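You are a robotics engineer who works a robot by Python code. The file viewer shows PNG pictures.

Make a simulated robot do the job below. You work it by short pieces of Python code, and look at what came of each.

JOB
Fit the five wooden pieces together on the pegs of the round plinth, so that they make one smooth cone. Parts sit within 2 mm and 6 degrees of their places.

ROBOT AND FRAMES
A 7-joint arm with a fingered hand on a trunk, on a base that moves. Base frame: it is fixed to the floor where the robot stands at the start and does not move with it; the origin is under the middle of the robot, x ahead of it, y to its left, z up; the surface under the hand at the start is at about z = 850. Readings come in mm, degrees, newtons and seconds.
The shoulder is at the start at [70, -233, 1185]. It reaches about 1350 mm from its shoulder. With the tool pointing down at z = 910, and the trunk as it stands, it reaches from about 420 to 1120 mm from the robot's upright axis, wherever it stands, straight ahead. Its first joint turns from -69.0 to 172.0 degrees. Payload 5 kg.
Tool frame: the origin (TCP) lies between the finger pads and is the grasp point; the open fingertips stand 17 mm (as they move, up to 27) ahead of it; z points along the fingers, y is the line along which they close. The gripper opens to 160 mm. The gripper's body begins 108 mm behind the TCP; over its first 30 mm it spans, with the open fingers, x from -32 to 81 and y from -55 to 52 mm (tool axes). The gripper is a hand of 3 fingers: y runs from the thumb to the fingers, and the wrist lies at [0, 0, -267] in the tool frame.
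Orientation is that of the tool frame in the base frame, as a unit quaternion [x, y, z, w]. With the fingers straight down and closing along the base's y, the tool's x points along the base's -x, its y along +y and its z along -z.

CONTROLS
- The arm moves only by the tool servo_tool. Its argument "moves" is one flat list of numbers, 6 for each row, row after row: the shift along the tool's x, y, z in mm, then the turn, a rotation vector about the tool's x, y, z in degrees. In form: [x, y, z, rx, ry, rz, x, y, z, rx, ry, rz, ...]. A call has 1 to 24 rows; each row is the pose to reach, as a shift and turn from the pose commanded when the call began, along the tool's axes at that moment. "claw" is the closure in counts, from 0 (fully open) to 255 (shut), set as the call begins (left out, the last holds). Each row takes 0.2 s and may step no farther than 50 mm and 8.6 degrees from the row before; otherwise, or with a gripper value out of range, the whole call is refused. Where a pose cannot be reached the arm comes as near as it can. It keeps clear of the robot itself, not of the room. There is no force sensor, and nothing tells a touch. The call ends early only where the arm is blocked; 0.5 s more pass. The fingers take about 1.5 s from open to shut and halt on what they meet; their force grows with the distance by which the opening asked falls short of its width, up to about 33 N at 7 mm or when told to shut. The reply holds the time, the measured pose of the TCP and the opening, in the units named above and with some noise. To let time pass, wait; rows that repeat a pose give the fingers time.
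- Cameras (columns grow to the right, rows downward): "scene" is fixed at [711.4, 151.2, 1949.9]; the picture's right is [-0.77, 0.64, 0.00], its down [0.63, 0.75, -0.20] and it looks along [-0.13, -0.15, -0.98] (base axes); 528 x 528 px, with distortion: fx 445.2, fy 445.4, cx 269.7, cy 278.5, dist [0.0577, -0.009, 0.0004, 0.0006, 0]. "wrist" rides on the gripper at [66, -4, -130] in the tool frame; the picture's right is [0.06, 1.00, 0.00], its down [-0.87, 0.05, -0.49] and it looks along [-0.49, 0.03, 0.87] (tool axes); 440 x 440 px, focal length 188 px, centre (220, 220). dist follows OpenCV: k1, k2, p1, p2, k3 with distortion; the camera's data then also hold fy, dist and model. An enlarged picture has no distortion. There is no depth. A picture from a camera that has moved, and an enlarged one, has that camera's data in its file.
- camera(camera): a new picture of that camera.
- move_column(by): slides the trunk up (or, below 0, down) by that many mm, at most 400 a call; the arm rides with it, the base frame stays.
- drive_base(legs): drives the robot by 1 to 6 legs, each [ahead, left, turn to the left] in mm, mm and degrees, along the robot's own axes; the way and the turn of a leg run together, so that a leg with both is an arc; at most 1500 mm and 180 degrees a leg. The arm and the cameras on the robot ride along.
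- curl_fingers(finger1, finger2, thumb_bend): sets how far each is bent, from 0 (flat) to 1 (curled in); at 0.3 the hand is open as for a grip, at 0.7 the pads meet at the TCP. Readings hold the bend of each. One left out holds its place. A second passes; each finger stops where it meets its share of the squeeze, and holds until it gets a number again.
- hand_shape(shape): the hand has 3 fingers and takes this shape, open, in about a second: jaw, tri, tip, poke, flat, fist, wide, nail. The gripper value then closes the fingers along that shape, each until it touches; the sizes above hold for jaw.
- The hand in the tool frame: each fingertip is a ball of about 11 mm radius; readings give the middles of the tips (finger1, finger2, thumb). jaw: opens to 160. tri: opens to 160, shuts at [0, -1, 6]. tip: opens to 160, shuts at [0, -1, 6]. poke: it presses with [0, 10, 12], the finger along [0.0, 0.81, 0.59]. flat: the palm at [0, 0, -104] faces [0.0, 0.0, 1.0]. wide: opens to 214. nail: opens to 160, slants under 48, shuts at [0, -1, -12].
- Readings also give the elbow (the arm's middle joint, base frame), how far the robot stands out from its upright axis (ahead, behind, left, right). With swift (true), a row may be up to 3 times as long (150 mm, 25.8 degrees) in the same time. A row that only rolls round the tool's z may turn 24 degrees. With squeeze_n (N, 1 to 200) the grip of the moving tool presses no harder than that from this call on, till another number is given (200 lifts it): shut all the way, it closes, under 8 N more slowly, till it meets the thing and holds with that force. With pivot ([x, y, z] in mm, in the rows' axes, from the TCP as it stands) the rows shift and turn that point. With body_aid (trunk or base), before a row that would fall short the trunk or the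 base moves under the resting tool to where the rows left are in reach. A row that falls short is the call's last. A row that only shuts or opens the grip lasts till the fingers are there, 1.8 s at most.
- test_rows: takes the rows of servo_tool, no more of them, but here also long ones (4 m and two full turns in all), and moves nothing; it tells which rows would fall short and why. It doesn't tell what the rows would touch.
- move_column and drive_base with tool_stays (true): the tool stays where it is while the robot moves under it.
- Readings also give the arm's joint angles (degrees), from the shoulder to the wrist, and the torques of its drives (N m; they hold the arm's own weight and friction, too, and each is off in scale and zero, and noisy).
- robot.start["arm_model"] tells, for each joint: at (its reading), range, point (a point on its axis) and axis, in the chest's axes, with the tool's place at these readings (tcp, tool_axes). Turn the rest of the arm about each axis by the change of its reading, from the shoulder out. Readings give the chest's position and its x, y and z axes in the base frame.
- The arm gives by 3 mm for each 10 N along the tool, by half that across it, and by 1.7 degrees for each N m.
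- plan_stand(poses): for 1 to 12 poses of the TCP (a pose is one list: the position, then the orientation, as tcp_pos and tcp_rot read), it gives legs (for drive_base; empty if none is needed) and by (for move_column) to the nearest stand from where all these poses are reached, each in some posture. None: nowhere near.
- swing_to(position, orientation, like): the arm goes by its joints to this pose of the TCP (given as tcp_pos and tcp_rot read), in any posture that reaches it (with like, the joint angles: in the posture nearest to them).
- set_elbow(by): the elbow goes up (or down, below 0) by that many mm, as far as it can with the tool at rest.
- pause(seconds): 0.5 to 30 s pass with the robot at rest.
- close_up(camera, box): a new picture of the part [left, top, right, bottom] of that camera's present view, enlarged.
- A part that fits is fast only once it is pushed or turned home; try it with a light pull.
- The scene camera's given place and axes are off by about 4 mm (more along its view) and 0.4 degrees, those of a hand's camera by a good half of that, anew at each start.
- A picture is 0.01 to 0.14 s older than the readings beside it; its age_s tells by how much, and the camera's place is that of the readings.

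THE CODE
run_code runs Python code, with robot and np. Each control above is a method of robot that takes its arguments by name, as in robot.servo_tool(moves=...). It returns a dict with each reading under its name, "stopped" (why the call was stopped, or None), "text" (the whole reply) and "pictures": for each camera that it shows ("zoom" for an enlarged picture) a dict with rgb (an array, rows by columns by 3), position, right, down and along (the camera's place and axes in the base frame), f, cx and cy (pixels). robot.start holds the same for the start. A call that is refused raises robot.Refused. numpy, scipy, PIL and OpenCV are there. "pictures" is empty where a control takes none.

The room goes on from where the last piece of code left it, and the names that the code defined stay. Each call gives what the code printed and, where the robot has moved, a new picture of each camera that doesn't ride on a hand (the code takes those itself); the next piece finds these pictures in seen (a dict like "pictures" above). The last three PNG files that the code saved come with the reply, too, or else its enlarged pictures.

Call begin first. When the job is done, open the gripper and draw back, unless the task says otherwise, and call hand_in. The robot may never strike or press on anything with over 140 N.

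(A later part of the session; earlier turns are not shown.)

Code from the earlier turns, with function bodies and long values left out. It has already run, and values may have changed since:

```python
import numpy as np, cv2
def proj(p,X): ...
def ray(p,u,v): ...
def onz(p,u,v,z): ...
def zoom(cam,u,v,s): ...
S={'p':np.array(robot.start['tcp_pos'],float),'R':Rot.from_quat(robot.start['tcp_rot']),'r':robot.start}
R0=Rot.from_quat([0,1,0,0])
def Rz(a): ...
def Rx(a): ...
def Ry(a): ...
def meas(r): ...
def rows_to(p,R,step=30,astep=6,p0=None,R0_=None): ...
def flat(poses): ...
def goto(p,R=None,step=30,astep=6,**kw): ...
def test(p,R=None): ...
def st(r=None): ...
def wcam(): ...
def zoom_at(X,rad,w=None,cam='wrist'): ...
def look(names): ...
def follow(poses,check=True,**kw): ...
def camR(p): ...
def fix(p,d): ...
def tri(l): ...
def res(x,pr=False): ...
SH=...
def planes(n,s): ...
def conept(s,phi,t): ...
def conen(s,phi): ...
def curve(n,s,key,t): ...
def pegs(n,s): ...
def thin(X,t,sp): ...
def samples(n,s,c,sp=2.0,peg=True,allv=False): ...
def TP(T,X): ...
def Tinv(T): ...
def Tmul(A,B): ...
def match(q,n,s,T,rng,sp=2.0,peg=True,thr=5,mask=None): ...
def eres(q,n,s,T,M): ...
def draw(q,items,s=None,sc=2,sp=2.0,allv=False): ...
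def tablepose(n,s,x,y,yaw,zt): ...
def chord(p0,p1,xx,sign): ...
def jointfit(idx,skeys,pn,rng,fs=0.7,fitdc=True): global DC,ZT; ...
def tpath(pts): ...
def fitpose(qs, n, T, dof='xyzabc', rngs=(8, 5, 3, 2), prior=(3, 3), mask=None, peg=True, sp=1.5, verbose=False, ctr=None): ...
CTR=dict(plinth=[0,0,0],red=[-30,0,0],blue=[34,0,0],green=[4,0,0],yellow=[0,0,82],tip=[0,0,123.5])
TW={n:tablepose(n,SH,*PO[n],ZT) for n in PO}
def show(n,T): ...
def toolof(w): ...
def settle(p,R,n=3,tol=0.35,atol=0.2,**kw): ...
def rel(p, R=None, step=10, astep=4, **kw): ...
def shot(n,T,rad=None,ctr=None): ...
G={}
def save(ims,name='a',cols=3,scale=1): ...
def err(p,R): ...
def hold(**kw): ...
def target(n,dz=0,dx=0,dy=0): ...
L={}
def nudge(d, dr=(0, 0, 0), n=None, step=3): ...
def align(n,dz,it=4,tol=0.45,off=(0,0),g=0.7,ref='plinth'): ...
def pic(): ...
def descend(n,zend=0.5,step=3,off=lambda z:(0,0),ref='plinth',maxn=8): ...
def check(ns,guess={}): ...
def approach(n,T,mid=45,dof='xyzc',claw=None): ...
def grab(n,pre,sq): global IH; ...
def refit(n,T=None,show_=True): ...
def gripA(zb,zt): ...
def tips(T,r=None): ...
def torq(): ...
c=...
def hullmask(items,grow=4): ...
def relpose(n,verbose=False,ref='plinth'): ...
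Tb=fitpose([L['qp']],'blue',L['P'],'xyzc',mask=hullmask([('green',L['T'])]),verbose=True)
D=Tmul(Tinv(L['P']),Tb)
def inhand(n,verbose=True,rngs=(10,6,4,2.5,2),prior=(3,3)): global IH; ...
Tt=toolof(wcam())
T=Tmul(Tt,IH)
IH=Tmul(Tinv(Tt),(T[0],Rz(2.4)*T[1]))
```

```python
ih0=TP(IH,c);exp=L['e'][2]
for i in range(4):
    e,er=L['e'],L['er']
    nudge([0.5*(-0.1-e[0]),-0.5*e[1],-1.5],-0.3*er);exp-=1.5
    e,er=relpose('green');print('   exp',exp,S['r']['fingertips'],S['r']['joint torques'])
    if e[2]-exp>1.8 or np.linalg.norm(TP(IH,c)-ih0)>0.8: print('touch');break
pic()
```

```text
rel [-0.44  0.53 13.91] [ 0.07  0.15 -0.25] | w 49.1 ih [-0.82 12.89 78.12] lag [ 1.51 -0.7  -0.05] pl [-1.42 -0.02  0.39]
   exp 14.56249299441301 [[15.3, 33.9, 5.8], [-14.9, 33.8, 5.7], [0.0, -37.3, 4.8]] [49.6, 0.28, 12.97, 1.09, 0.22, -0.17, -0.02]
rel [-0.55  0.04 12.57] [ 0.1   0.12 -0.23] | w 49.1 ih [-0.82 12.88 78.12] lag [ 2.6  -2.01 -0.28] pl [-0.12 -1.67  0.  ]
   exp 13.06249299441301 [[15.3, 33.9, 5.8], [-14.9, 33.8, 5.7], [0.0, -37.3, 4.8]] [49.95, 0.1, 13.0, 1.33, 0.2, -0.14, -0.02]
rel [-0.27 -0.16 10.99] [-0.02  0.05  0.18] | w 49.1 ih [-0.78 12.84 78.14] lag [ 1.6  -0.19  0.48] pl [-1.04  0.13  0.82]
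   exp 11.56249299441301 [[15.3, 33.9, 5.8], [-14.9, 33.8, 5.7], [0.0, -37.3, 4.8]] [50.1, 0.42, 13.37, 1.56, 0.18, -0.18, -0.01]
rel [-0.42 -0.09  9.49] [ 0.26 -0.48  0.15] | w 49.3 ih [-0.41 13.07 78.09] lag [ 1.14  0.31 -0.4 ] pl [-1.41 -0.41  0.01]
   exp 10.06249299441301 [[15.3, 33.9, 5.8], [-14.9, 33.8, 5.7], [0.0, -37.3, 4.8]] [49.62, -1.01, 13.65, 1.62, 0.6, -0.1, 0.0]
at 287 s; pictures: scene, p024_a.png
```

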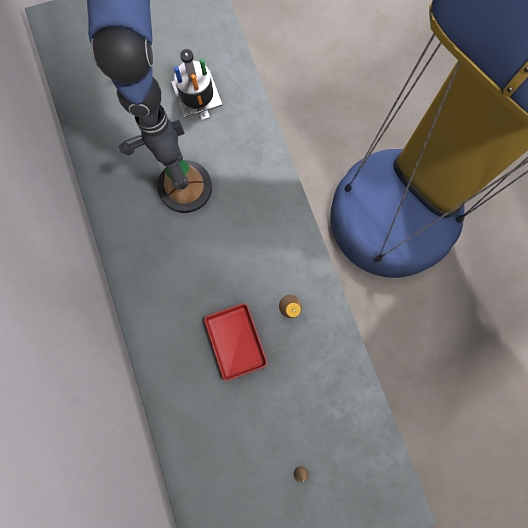

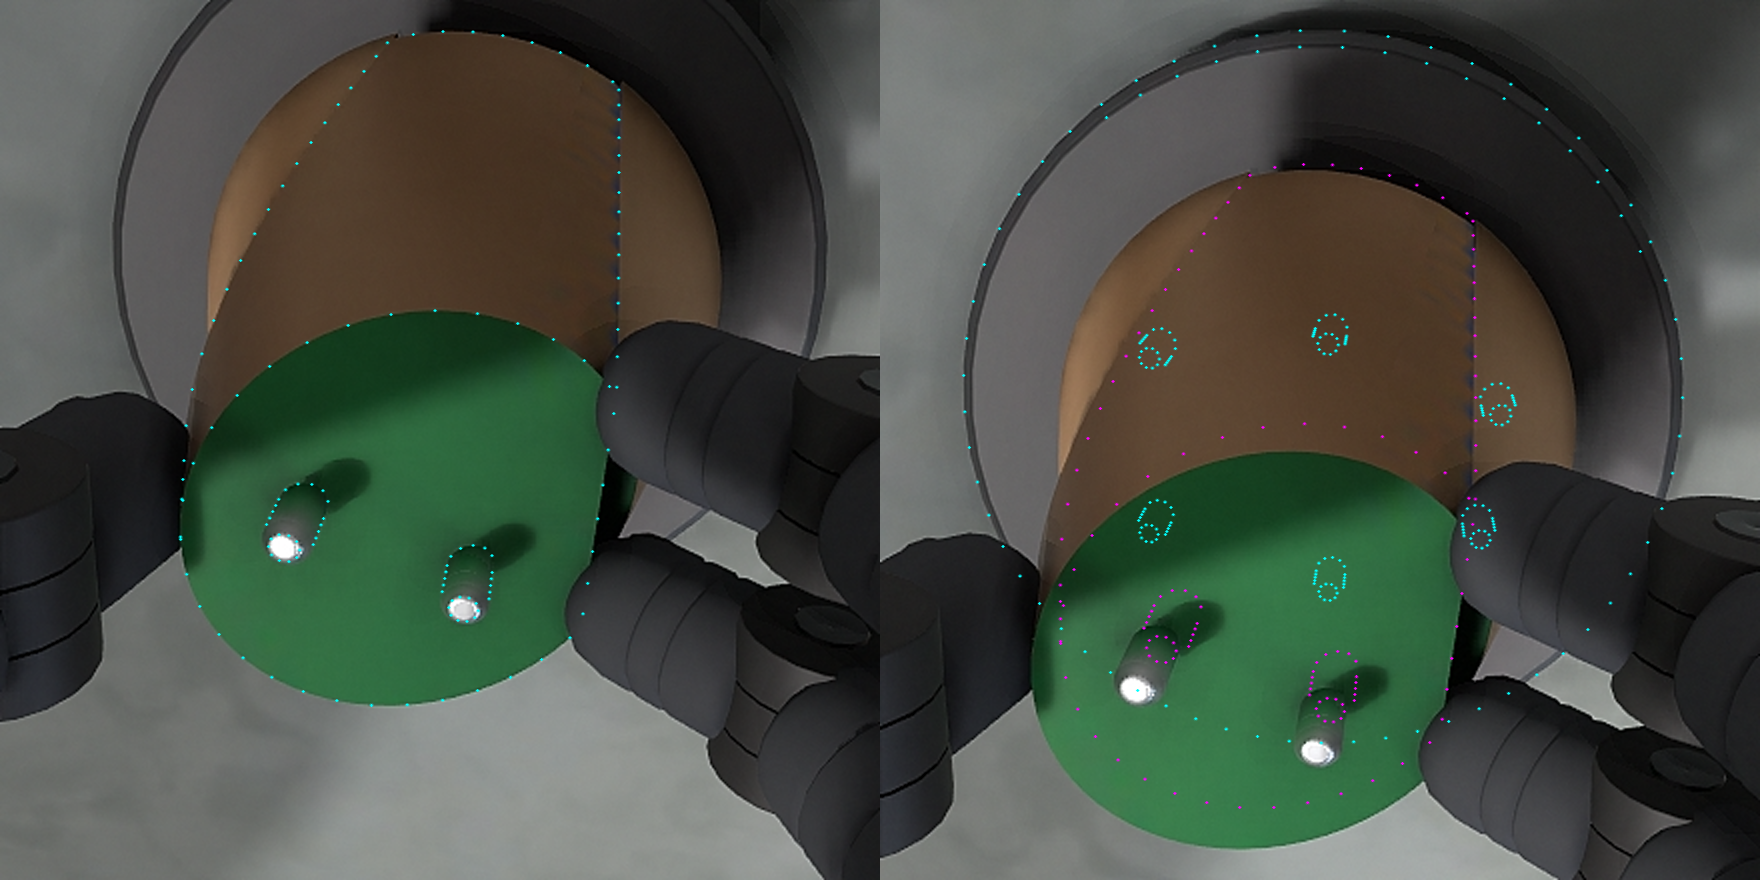

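```python
r=hold(claw=135);print(r['grip_width']);robot.pause(seconds=0.5)
r=hold(claw=100)
goto(S['p']+[0,0,60],step=8);robot.pause(seconds=0.5)
def check(ns):
    qp=shot('plinth',TW['plinth'],rad=84);P0=TW['plinth']
    P=fitpose([qp],'plinth',P0,'xyz',rngs=(8,5,3,2),verbose=True,peg=False,mask=hullmask([(n,P0) for n in ns],8));ims=[draw(qp,[('plinth',P)]+[(n,P,(255,0,255)) for n in ns],sp=6)]
    for n in ns[-1:]:
        q=shot(n,P);T=fitpose([q],n,P,rngs=(6,4,2.5,2),verbose=True);D=Tmul(Tinv(P),T);c=np.array(CTR[n],float)
        print('  ',n,'off',TP(D,c)-c,np.degrees(D[1].as_rotvec()));ims.append(draw(q,[(n,T)],sp=5))
    save(ims,'chk',cols=2);return P
P=check(['red','blue','green'])
```

```text
74.3
plinth d [-0.05 -0.04 -0.95  0.    0.    0.  ] med 0.24 n 225 inl 0.93 sig [0.04 0.04 0.14]
green d [ 0.27  0.47  1.16  0.45 -0.31 -0.18] med 0.26 n 284 inl 0.85 sig [0.08 0.14 0.16 0.1  0.07 0.2 ]
   green off [-0.52  0.13  1.16] [ 0.17  0.52 -0.18]
at 292 s; pictures: scene, p025_chk.png
```

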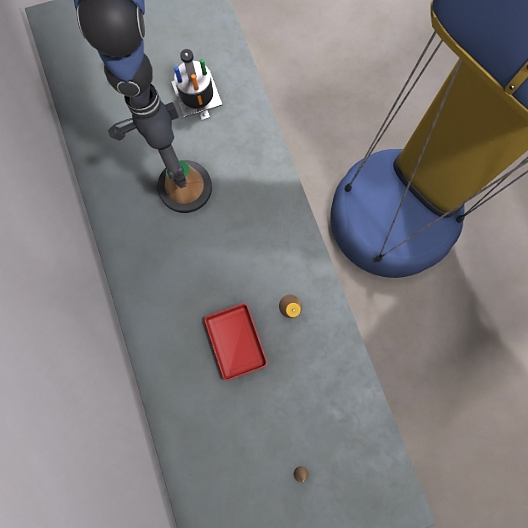

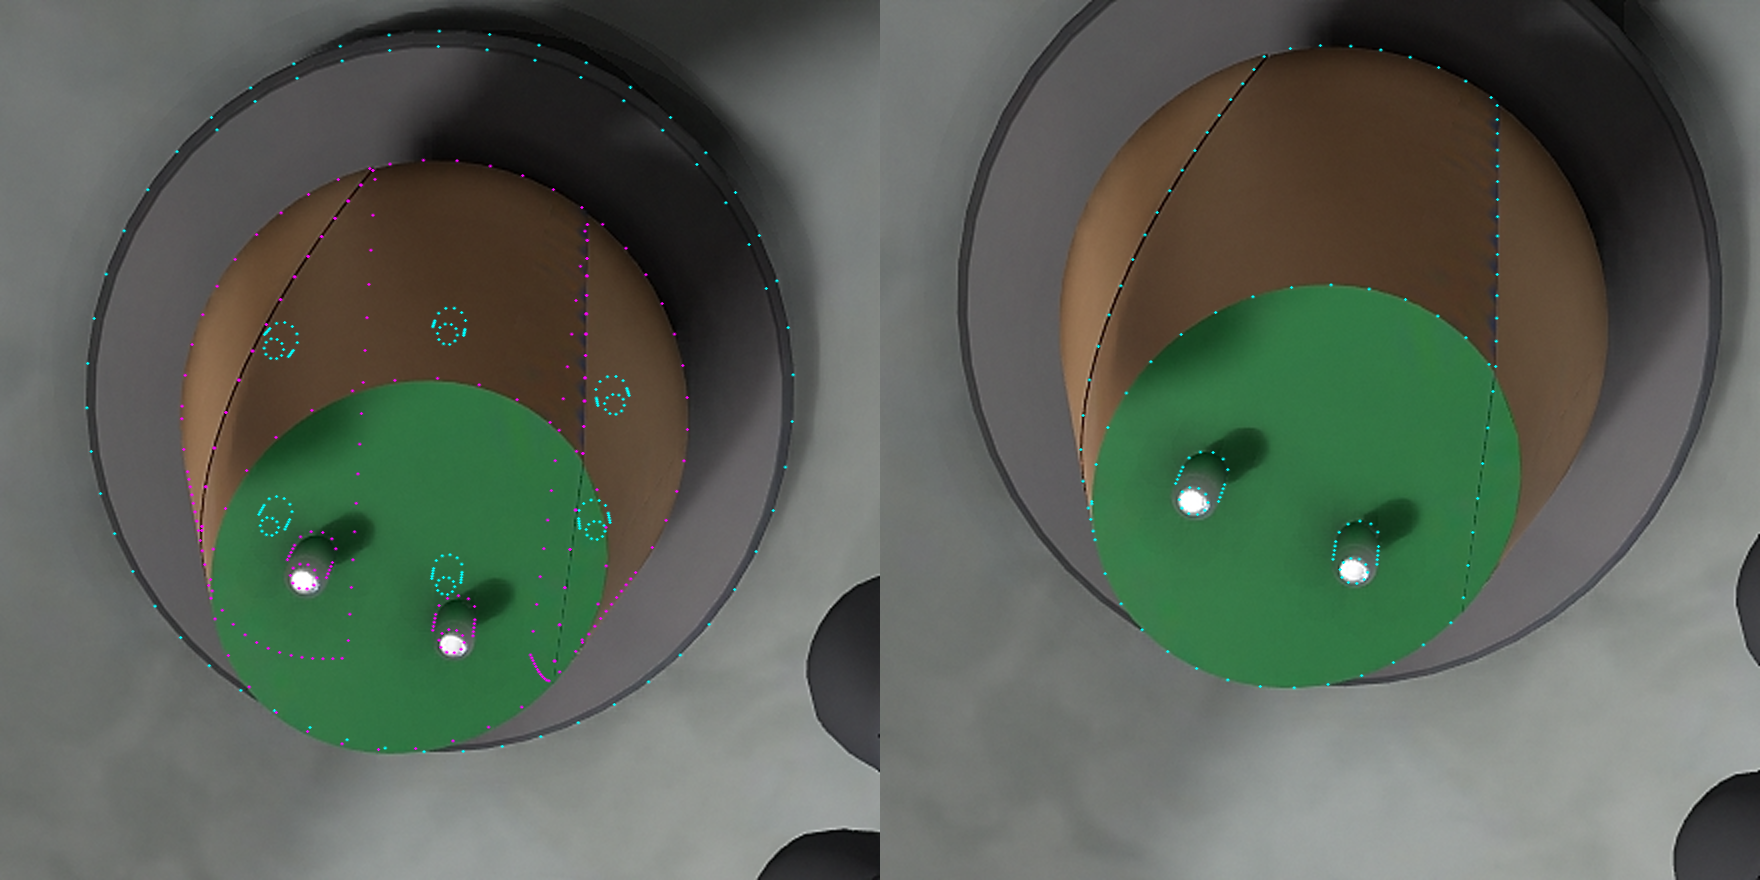

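```python
_planes=planes
def planes(n,s):
    if n=='stack': P=_planes('green',s);return [P[0],P[3]]
    if n=='stack2': return [_planes('green',s)[0],_planes('yellow',s)[1]]
    if n=='cone': return [_planes('green',s)[0],_planes('tip',s)[1]]
    return _planes(n,s)
for k in('stack','stack2','cone'): CTR[k]=[0,0,0]
SV=[]
def sideview():
    robot.pause(seconds=0.5);q=shot('plinth',TW['plinth'],rad=80,ctr=[0,0,35]);SV.append(q);return q
goto([S['p'][0],S['p'][1],1040],claw=0)
goto([690,-250,1040],Rz(215)*R0);goto([690,-250,975],step=15);q1=sideview()
goto([690,-250,1040]);goto([600,-200,1040],Rz(70)*R0);goto([520,-200,1040],Rz(-60)*R0);goto([505,-200,975],step=15);q2=sideview()
ims=[]
for q in (q1,q2):
    P0=TW['plinth'];P=fitpose([q],'plinth',P0,'xyz',verbose=True,peg=False,mask=hullmask([('stack',P0)],8))
    for n in('stack','green'):
        T=fitpose([q],n,P,'xyzc',rngs=(5,3,2),verbose=True);D=Tmul(Tinv(P),T);print('  ',n,D[0],np.degrees(D[1].as_rotvec()))
    ims.append(cv2.resize(q['rgb'],None,fx=2,fy=2,interpolation=cv2.INTER_CUBIC))
save(ims)
```

```text
plinth d [-1.29 -0.4   0.41  0.    0.    0.  ] med 0.18 n 193 inl 0.99 sig [0.09 0.07 0.16]
stack d [ 0.52  0.7   0.87  0.    0.   -0.03] med 0.24 n 314 inl 0.91 sig [0.11 0.08 0.1  0.38]
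   stack [-0.81  0.3   0.87] [ 0.    0.   -0.03]
green d [0.31 0.51 0.73 0.   0.   0.7 ] med 0.24 n 328 inl 0.84 sig [0.15 0.12 0.15 0.1 ]
   green [-0.57  0.11  0.73] [0.  0.  0.7]
plinth d [ 0.74 -0.4  -0.34  0.    0.    0.  ] med 0.24 n 166 inl 0.81 sig [0.08 0.12 0.17]
stack d [-0.75  0.88  0.76  0.    0.    0.26] med 0.21 n 314 inl 0.98 sig [0.06 0.11 0.1  0.35]
   stack [-0.63 -0.97  0.76] [0.   0.   0.26]
green d [-0.69  0.72  0.65  0.    0.    0.44] med 0.26 n 315 inl 0.72 sig [0.09 0.18 0.15 0.12]
   green [-0.49 -0.89  0.65] [0.   0.   0.44]
at 311 s; pictures: scene, p026_a.png
```

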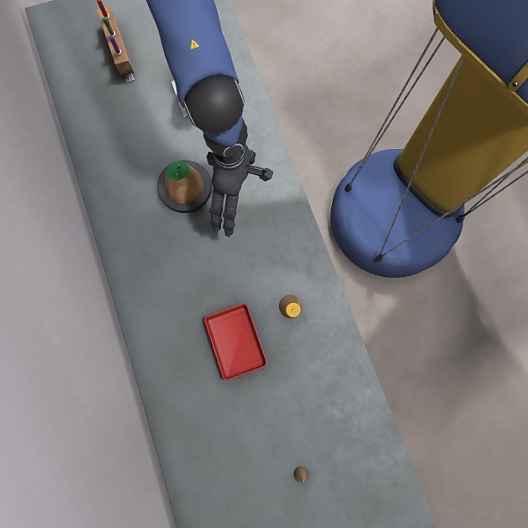

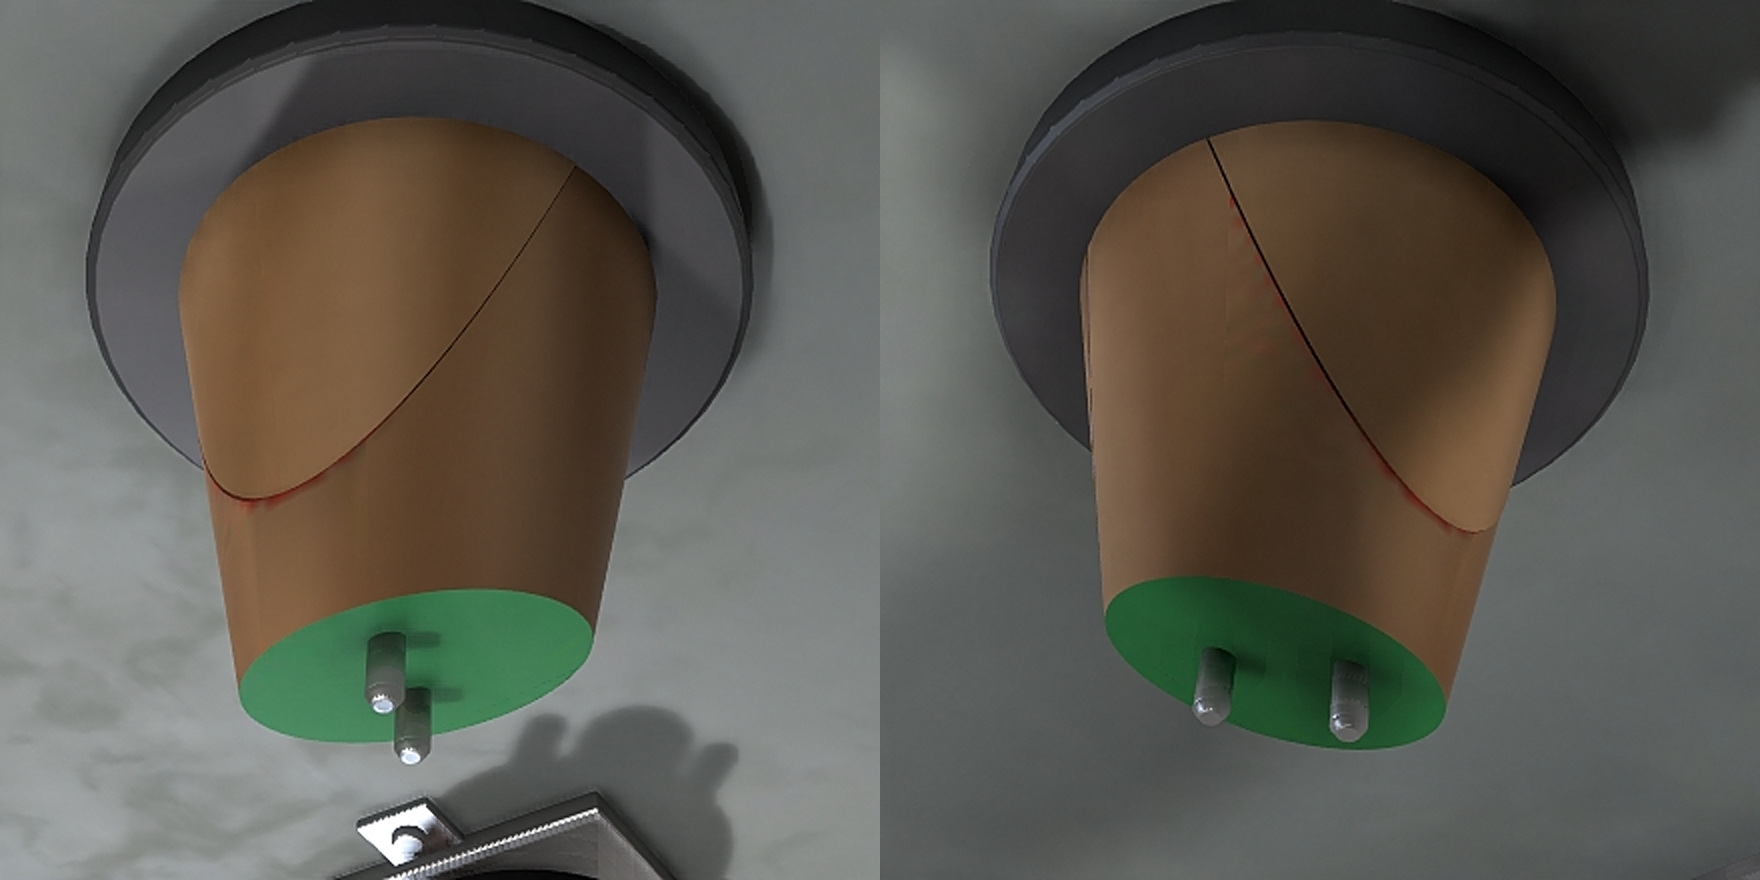

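```python
G['yellow']=(np.array([0,1.0,109.5]),Rz(180)*R0)
Tg=Tmul(TW['yellow'],G['yellow']);ax=-Tg[1].apply([0,0,1]);print(Tg[0],ax)
goto([505,-200,1030]);goto([570,60,1030],Rz(69.6)*R0,claw=130)
print(tpath([(Tg[0]+ax*70,Tg[1]),Tg]))
goto(Tg[0]+ax*70,Tg[1],step=12);robot.pause(seconds=1);st()
q,T=refit('yellow') if False else (shot('yellow',TW['yellow']),None)
def fittable(n,q,T,rngs=(12,8,5,3,2)):
    return fitpose([q],n,T,'xyzc',rngs=rngs,verbose=True)
T=fittable('yellow',q,TW['yellow']);show('yellow',T)
save([draw(q,[('yellow',T)],sp=4),cv2.resize(wcam()['rgb'],None,fx=2,fy=2)],'a')
```

```text
[570.99  83.2  879.94] [0.1  0.28 0.96]
every row is in reach
pos [581.3 104.1 945.1] err [ 3.13  1.44 -1.7 ] rerr [ 0.14  0.09 -0.33] w 78.5 q [96.0, -6.8, -125.5, 77.8, -72.5, 17.3, 12.7]
yellow d [ 1.11  1.38  0.18  0.    0.   -0.46] med 0.09 n 220 inl 0.94 sig [0.02 0.02 0.13 0.15]
yellow at [568.34  77.29 853.86] yaw -110.85 lean [ 6.   15.88]
at 320 s; pictures: scene, p027_a.png
```

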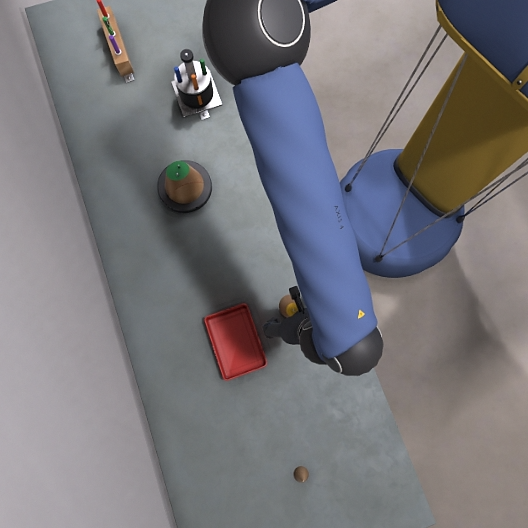

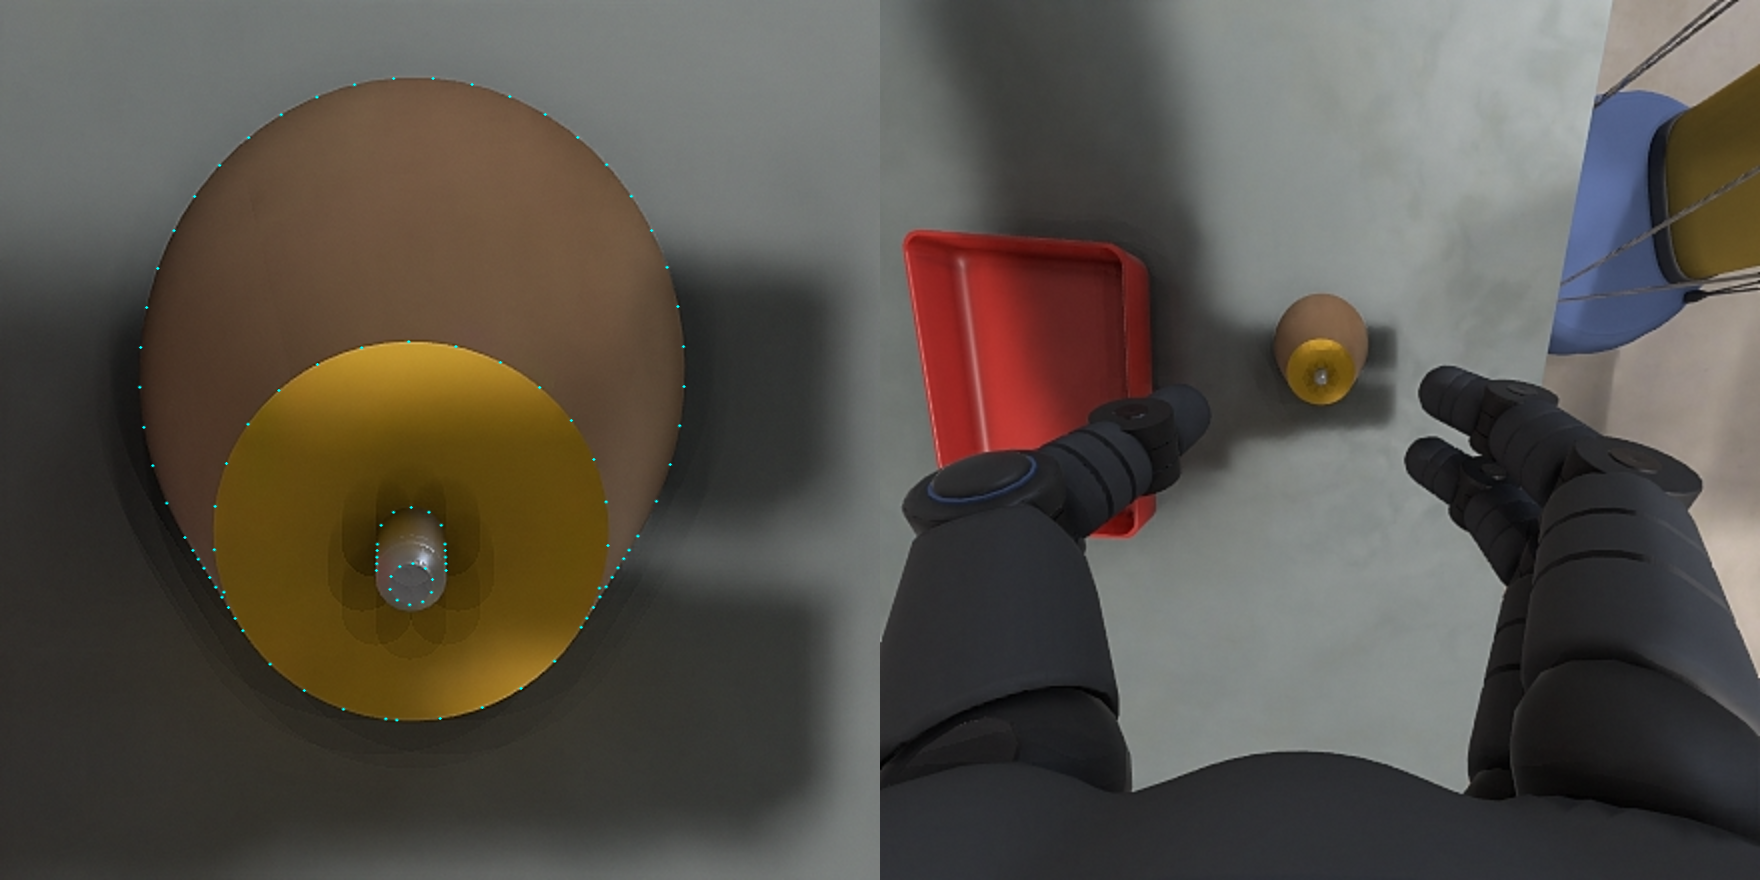

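```python
q,T=approach('yellow',T,mid=35,claw=145)
c=np.array(CTR['yellow'],float)
print(tips(T))
a=grab('yellow',165,10);print(tips(Tmul(toolof(wcam()),IH)).ravel(),TP(IH,c))
for i in range(3):
    r=goto(S['p']+[0,0,2],step=1);r=robot.pause(seconds=0.5);q,T=inhand('yellow',False,rngs=(16,10,6,4,2.5,2));show('yellow',T);print('   ',TP(IH,c),r['grip_width'],tips(T,r).ravel())
save([a,draw(q,[('yellow',T)],sp=4)],'a')
```

```text
yellow d [-0.01 -0.74 -0.43  0.    0.    0.41] med 0.1 n 214 inl 0.95 sig [0.02 0.02 0.11 0.15]
35 (array([-1.37, -1.36,  1.18]), array([ 0.05, -0.11, -0.04]))
yellow d [-0.16  1.15 -0.31  0.    0.   -0.2 ] med 0.09 n 209 inl 0.98 sig [0.02 0.02 0.09 0.15]
0 (array([ 0.09, -0.2 , -0.54]), array([-0.23,  0.32,  0.09]))
[[ 14.83 -43.62 103.29]
 [-14.37 -44.21 102.73]
 [ -0.14  46.74 104.37]]
yellow d [0.08 0.02 0.03 0.   0.   0.  ] med 0.1 n 209 inl 0.97 sig [0.02 0.02 0.09]
56.1 [[15.4, 38.6, 7.1], [-14.9, 39.0, 6.8], [-0.7, -40.5, 4.2]]
35.8 [[14.8, 29.0, 5.7], [-15.6, 28.1, 6.3], [-0.2, -29.8, 5.2]]
yellow d [-0.63  0.24  0.11 -0.11 -0.13  0.42] med 0.09 n 181 inl 0.95 sig [0.05 0.03 0.1  0.14 0.35 1.01]
yellow at [567.62  77.96 853.25] yaw -110.26 lean [ 5.7  16.05]
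[ 14.63 -27.16 103.53 -15.77 -26.16 102.79  -0.18  31.7  103.5 ] [-0.01  1.72 26.95]
yellow at [568.38  77.01 854.66] yaw -110.15 lean [ 5.19 15.78]
    [-0.24  1.63 27.06] 35.8 [ 14.59 -27.16 103.94 -15.79 -26.09 102.93  -0.06  31.73 103.43]
yellow at [568.43  77.88 856.73] yaw -108.92 lean [ 5.09 15.95]
    [-0.13  1.62 27.  ] 35.8 [ 13.93 -27.47 103.85 -16.42 -25.75 102.89   0.55  31.72 103.35]
yellow at [568.8   76.96 860.42] yaw -109.37 lean [ 5.14 15.84]
    [-0.23  1.65 27.09] 35.8 [ 14.22 -27.34 103.95 -16.14 -25.86 102.95   0.38  31.74 103.46]
at 333 s; pictures: scene, p028_a.png
```

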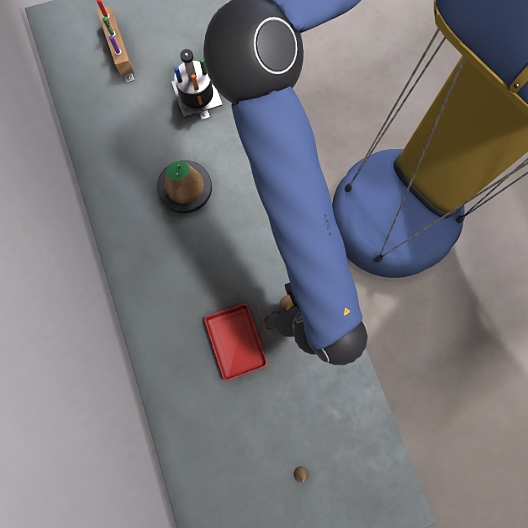

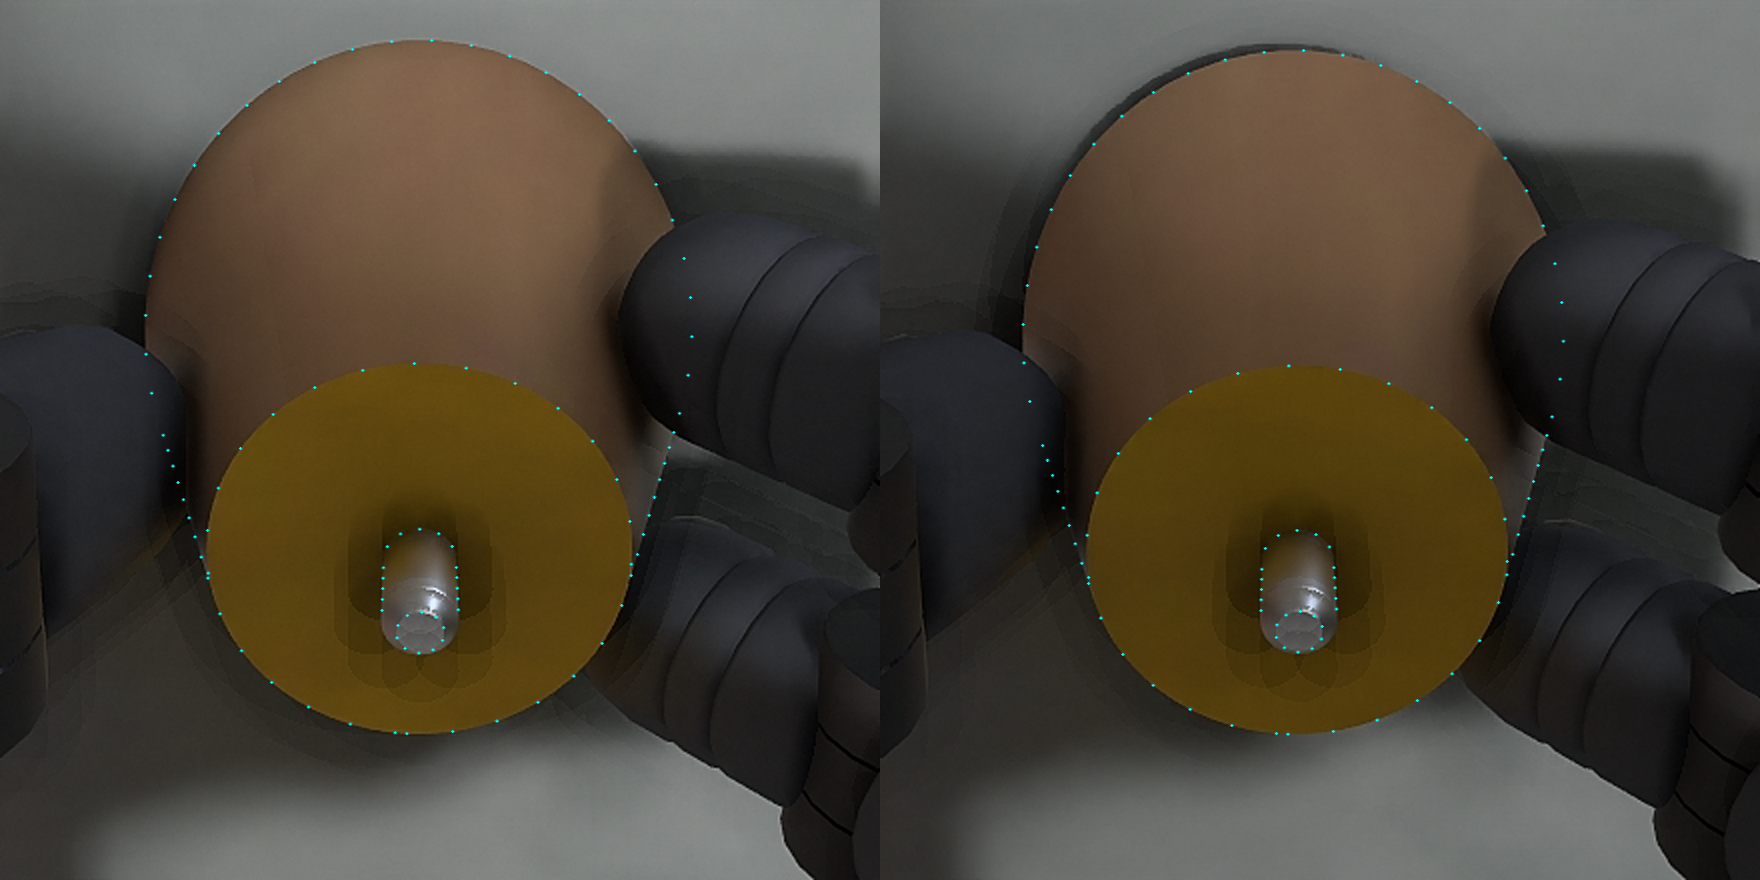

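```python
IH=Tmul(IH,(np.zeros(3),Rz(-1.0)))
def inhand(n,verbose=True,rngs=(10,6,4,2.5,2),prior=(3,3)):
    global IH
    Tt=toolof(wcam());T0=Tmul(Tt,IH);q=shot(n,T0)
    T=fitpose([q],n,T0,rngs=rngs,verbose=verbose,prior=prior,sp=1.0,dof='xyzab')
    dz=np.degrees((T0[1].inv()*T[1]).as_rotvec()[2]);T=Tmul(T,(np.zeros(3),Rz(-dz)))
    IH=Tmul(Tinv(q['tool']),T);return q,T
robot.pause(seconds=4);inhand('yellow');print(TP(IH,c))
assert abs(TP(IH,c)[2]-27.05)<0.5
goto(S['p']+[0,0,40],step=6);inhand('yellow');print(TP(IH,c))
assert abs(TP(IH,c)[2]-27.05)<0.7
Tt=target('yellow',50)
goto([575,40,1030],Tt[1],step=8,astep=2);inhand('yellow');print(TP(IH,c))
assert abs(TP(IH,c)[2]-27.05)<1
goto(Tt[0],Tt[1],step=14);robot.pause(seconds=0.5);st()
TW['stack']=(TW['plinth'][0]+[0,0,0.3],TW['plinth'][1])
def relpose(n,verbose=False,ref='stack'):
    q,T=inhand(n,verbose,rngs=(8,4,2.5,2))
    qp=shot('plinth',TW[ref],rad=66,ctr=[0,0,25]);P=fitpose([qp],ref,TW[ref],'xyz',rngs=(12,8,5,3,2),verbose=verbose,peg=False,mask=hullmask([(n,T)]),sp=1)
    D=Tmul(Tinv(P),T);c=np.array(CTR[n],float);e=TP(D,c)-c;er=np.degrees(D[1].as_rotvec())
    print('rel',e,er,'| w',S['r']['grip_width'],'ih',TP(IH,c),'lag',q['tool'][0]-S['p'],'pl',P[0]-TW[ref][0])
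    L.update(q=q,qp=qp,T=T,P=P,e=e,er=er,n=n,ref=ref);return e,er
relpose('yellow',True);pic()
```

```text
yellow d [ 0.03 -0.01 -0.    0.   -0.05  0.  ] med 0.09 n 255 inl 0.96 sig [0.03 0.03 0.08 0.05 0.05]
[-0.24  1.62 27.09]
yellow d [-0.01 -0.01 -0.06 -0.01 -0.    0.  ] med 0.11 n 252 inl 0.96 sig [0.03 0.03 0.08 0.05 0.05]
[-0.25  1.63 27.15]
yellow d [ 0.02  0.04 -0.1   0.08 -0.05  0.  ] med 0.09 n 262 inl 0.95 sig [0.03 0.03 0.08 0.05 0.05]
[-0.29  1.61 27.25]
pos [ 579.5 -344.  1028.7] err [ 2.56 -0.59  0.08] rerr [-0.12 -0.01 -0.07] w 36.0 q [106.6, 46.6, -125.1, 105.7, -66.2, 5.1, -17.1]
yellow d [ 0.02 -0.21  0.03 -0.46  0.35  0.  ] med 0.11 n 252 inl 0.91 sig [0.03 0.04 0.08 0.06 0.05]
stack d [-1.62 -0.94 -0.32  0.    0.    0.  ] med 0.25 n 276 inl 0.95 sig [0.03 0.03 0.2 ]
rel [ 0.63  3.49 50.86] [-0.06 -0.55 -0.05] | w 36.0 ih [-0.1   1.54 27.22] lag [ 1.48 -2.29  0.91] pl [-1.62 -0.94 -0.32]
at 349 s; pictures: scene, p029_a.png
```

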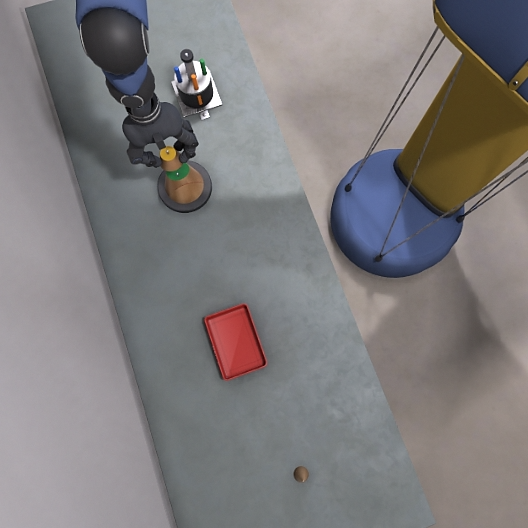

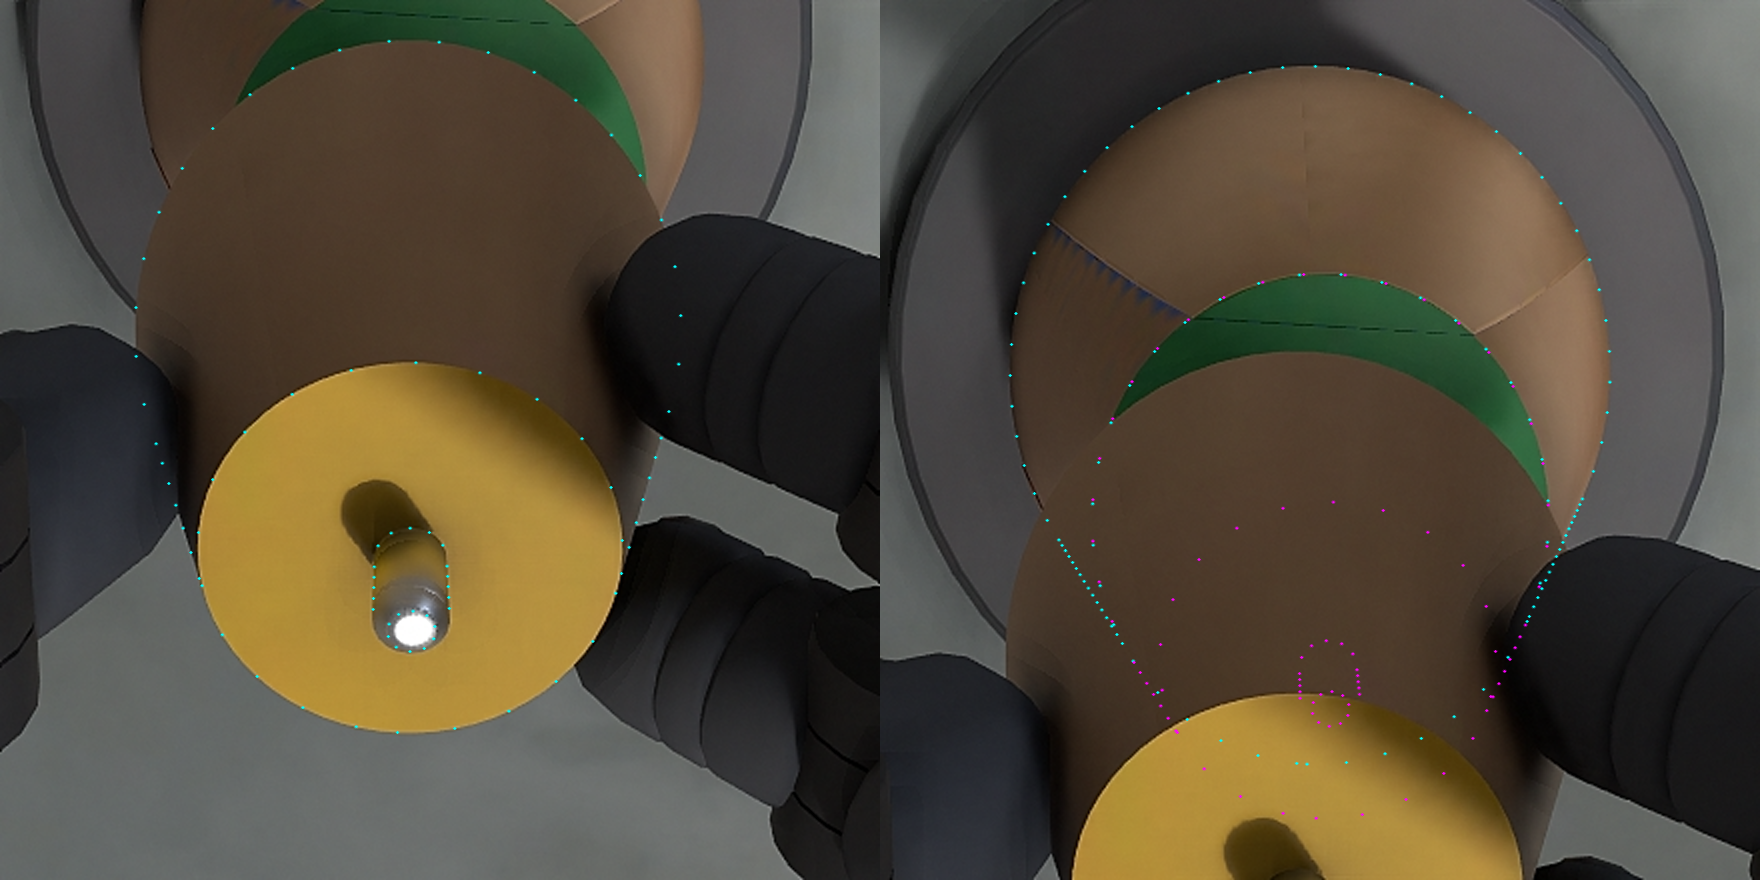

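```python
align('yellow',25,it=1,off=(-0.2,0),tol=1,ref='stack')
align('yellow',15,it=5,off=(-0.2,0),tol=0.45,ref='stack');pic()
```

```text
rel [ 0.62  3.5  50.87] [-0.05 -0.54 -0.05] | w 36.0 ih [-0.1   1.53 27.22] lag [ 1.48 -2.29  0.91] pl [-1.61 -0.94 -0.32]
rel [-1.23  0.07 24.  ] [-0.02 -0.02 -0.05] | w 36.0 ih [-0.09  1.53 27.23] lag [ 2.67 -0.47  0.97] pl [-0.45 -0.2   0.73]
rel [-1.23  0.07 24.  ] [-0.02 -0.02 -0.05] | w 36.0 ih [-0.09  1.53 27.23] lag [ 2.67 -0.47  0.97] pl [-0.45 -0.2   0.73]
rel [-0.59 -0.46 14.55] [ 0.06 -0.05  0.08] | w 36.0 ih [-0.09  1.53 27.23] lag [1.92 0.31 0.22] pl [-0.74  0.33  0.43]
rel [-0.19  0.07 14.87] [ 0.05 -0.06  0.08] | w 36.0 ih [-0.09  1.53 27.23] lag [1.97 0.19 0.21] pl [-0.85  0.37  0.41]
at 355 s; pictures: scene, p030_a.png
```

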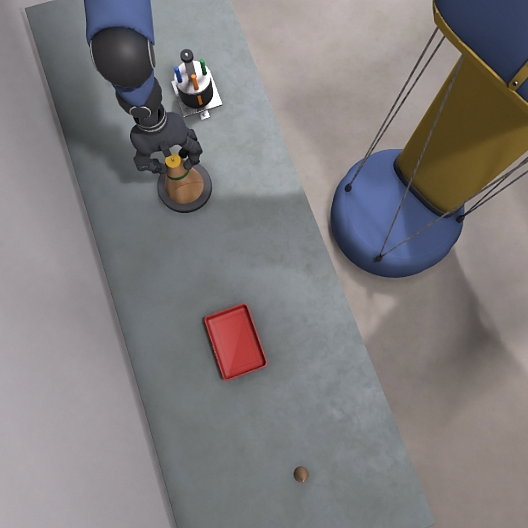

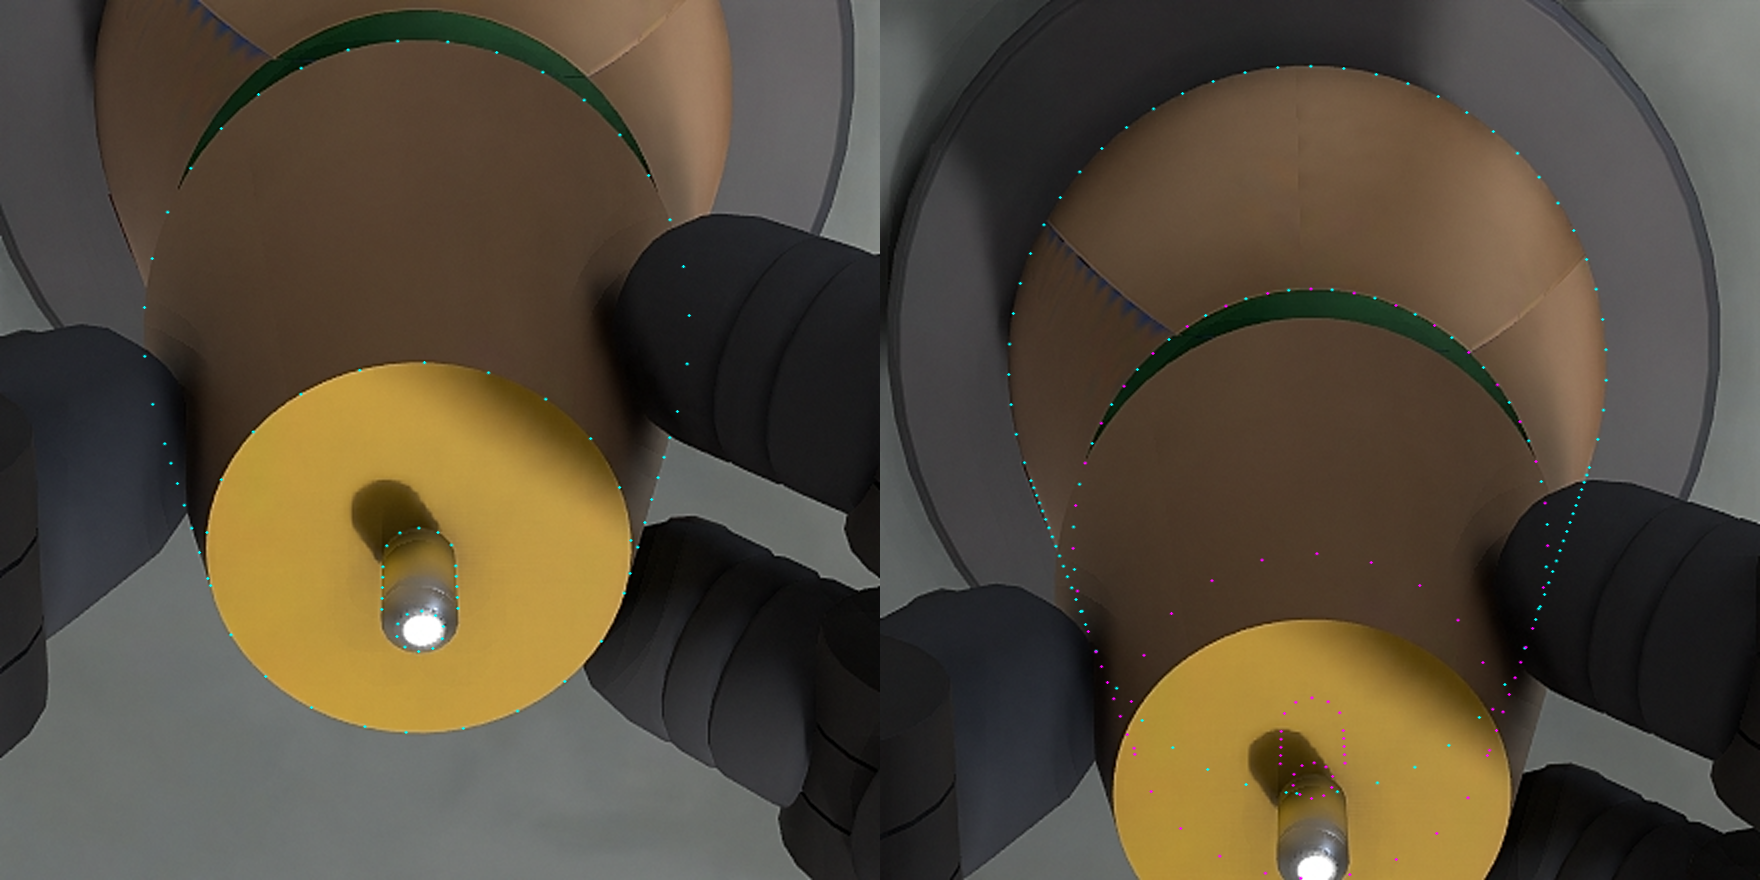

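```python
def relpose(n,verbose=False,ref='stack'):
    q,T=inhand(n,verbose,rngs=(4,2.5,2))
    qp=shot('plinth',TW[ref],rad=66,ctr=[0,0,25]);Ti=Tinv(TW[ref]);hm=hullmask([(n,T)])
    P=fitpose([qp],ref,TW[ref],'xyz',rngs=(12,8,5,3,2),verbose=verbose,peg=False,mask=lambda q,X,u:hm(q,X,u),sp=1)
    D=Tmul(Tinv(P),T);c=np.array(CTR[n],float);e=TP(D,c)-c;er=np.degrees(D[1].as_rotvec())
    print('rel',e,er,'| w',S['r']['grip_width'],'ih',TP(IH,c),'lag',q['tool'][0]-S['p'],'pl',P[0]-TW[ref][0])
    L.update(q=q,qp=qp,T=T,P=P,e=e,er=er,n=n,ref=ref);return e,er
descend('yellow',off=lambda z:(-0.2,0),ref='stack',step=2.5);pic()
```

```text
rel [ 0.23  0.55 13.2 ] [ 0.01  0.03 -0.07] | w 36.0 ih [-0.09  1.53 27.23] lag [ 1.43 -0.34 -0.19] pl [-1.76  0.42 -0.82]
rel [-0.23 -0.95 10.32] [ 0.11 -0.05  0.03] | w 36.0 ih [-0.06  1.52 27.24] lag [1.49 0.61 0.99] pl [-0.56  0.75  0.72]
rel [ 0.01 -0.18  7.33] [-0.05 -0.03  0.03] | w 36.0 ih [-0.08  1.53 27.25] lag [ 1.96 -0.62 -0.24] pl [-0.37 -0.18 -0.03]
rel [ 0.37 -0.13  4.75] [-0.04 -0.01 -0.03] | w 36.0 ih [-0.07  1.55 27.25] lag [ 1.02 -1.46  0.89] pl [-1.15 -0.58  1.18]
rel [-0.83  0.44  2.12] [ 0.36 -0.02 -0.01] | w 35.5 ih [-0.02  1.32 27.52] lag [ 2.12  0.18 -0.13] pl [-0.63  0.17  0.03]
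rel [-0.03 -0.09  0.25] [-0.01 -0.33  0.02] | w 35.5 ih [ 0.33  1.51 27.32] lag [1.42 0.3  0.43] pl [-1.08  0.37  0.74]
at 362 s; pictures: scene, p031_a.png
```

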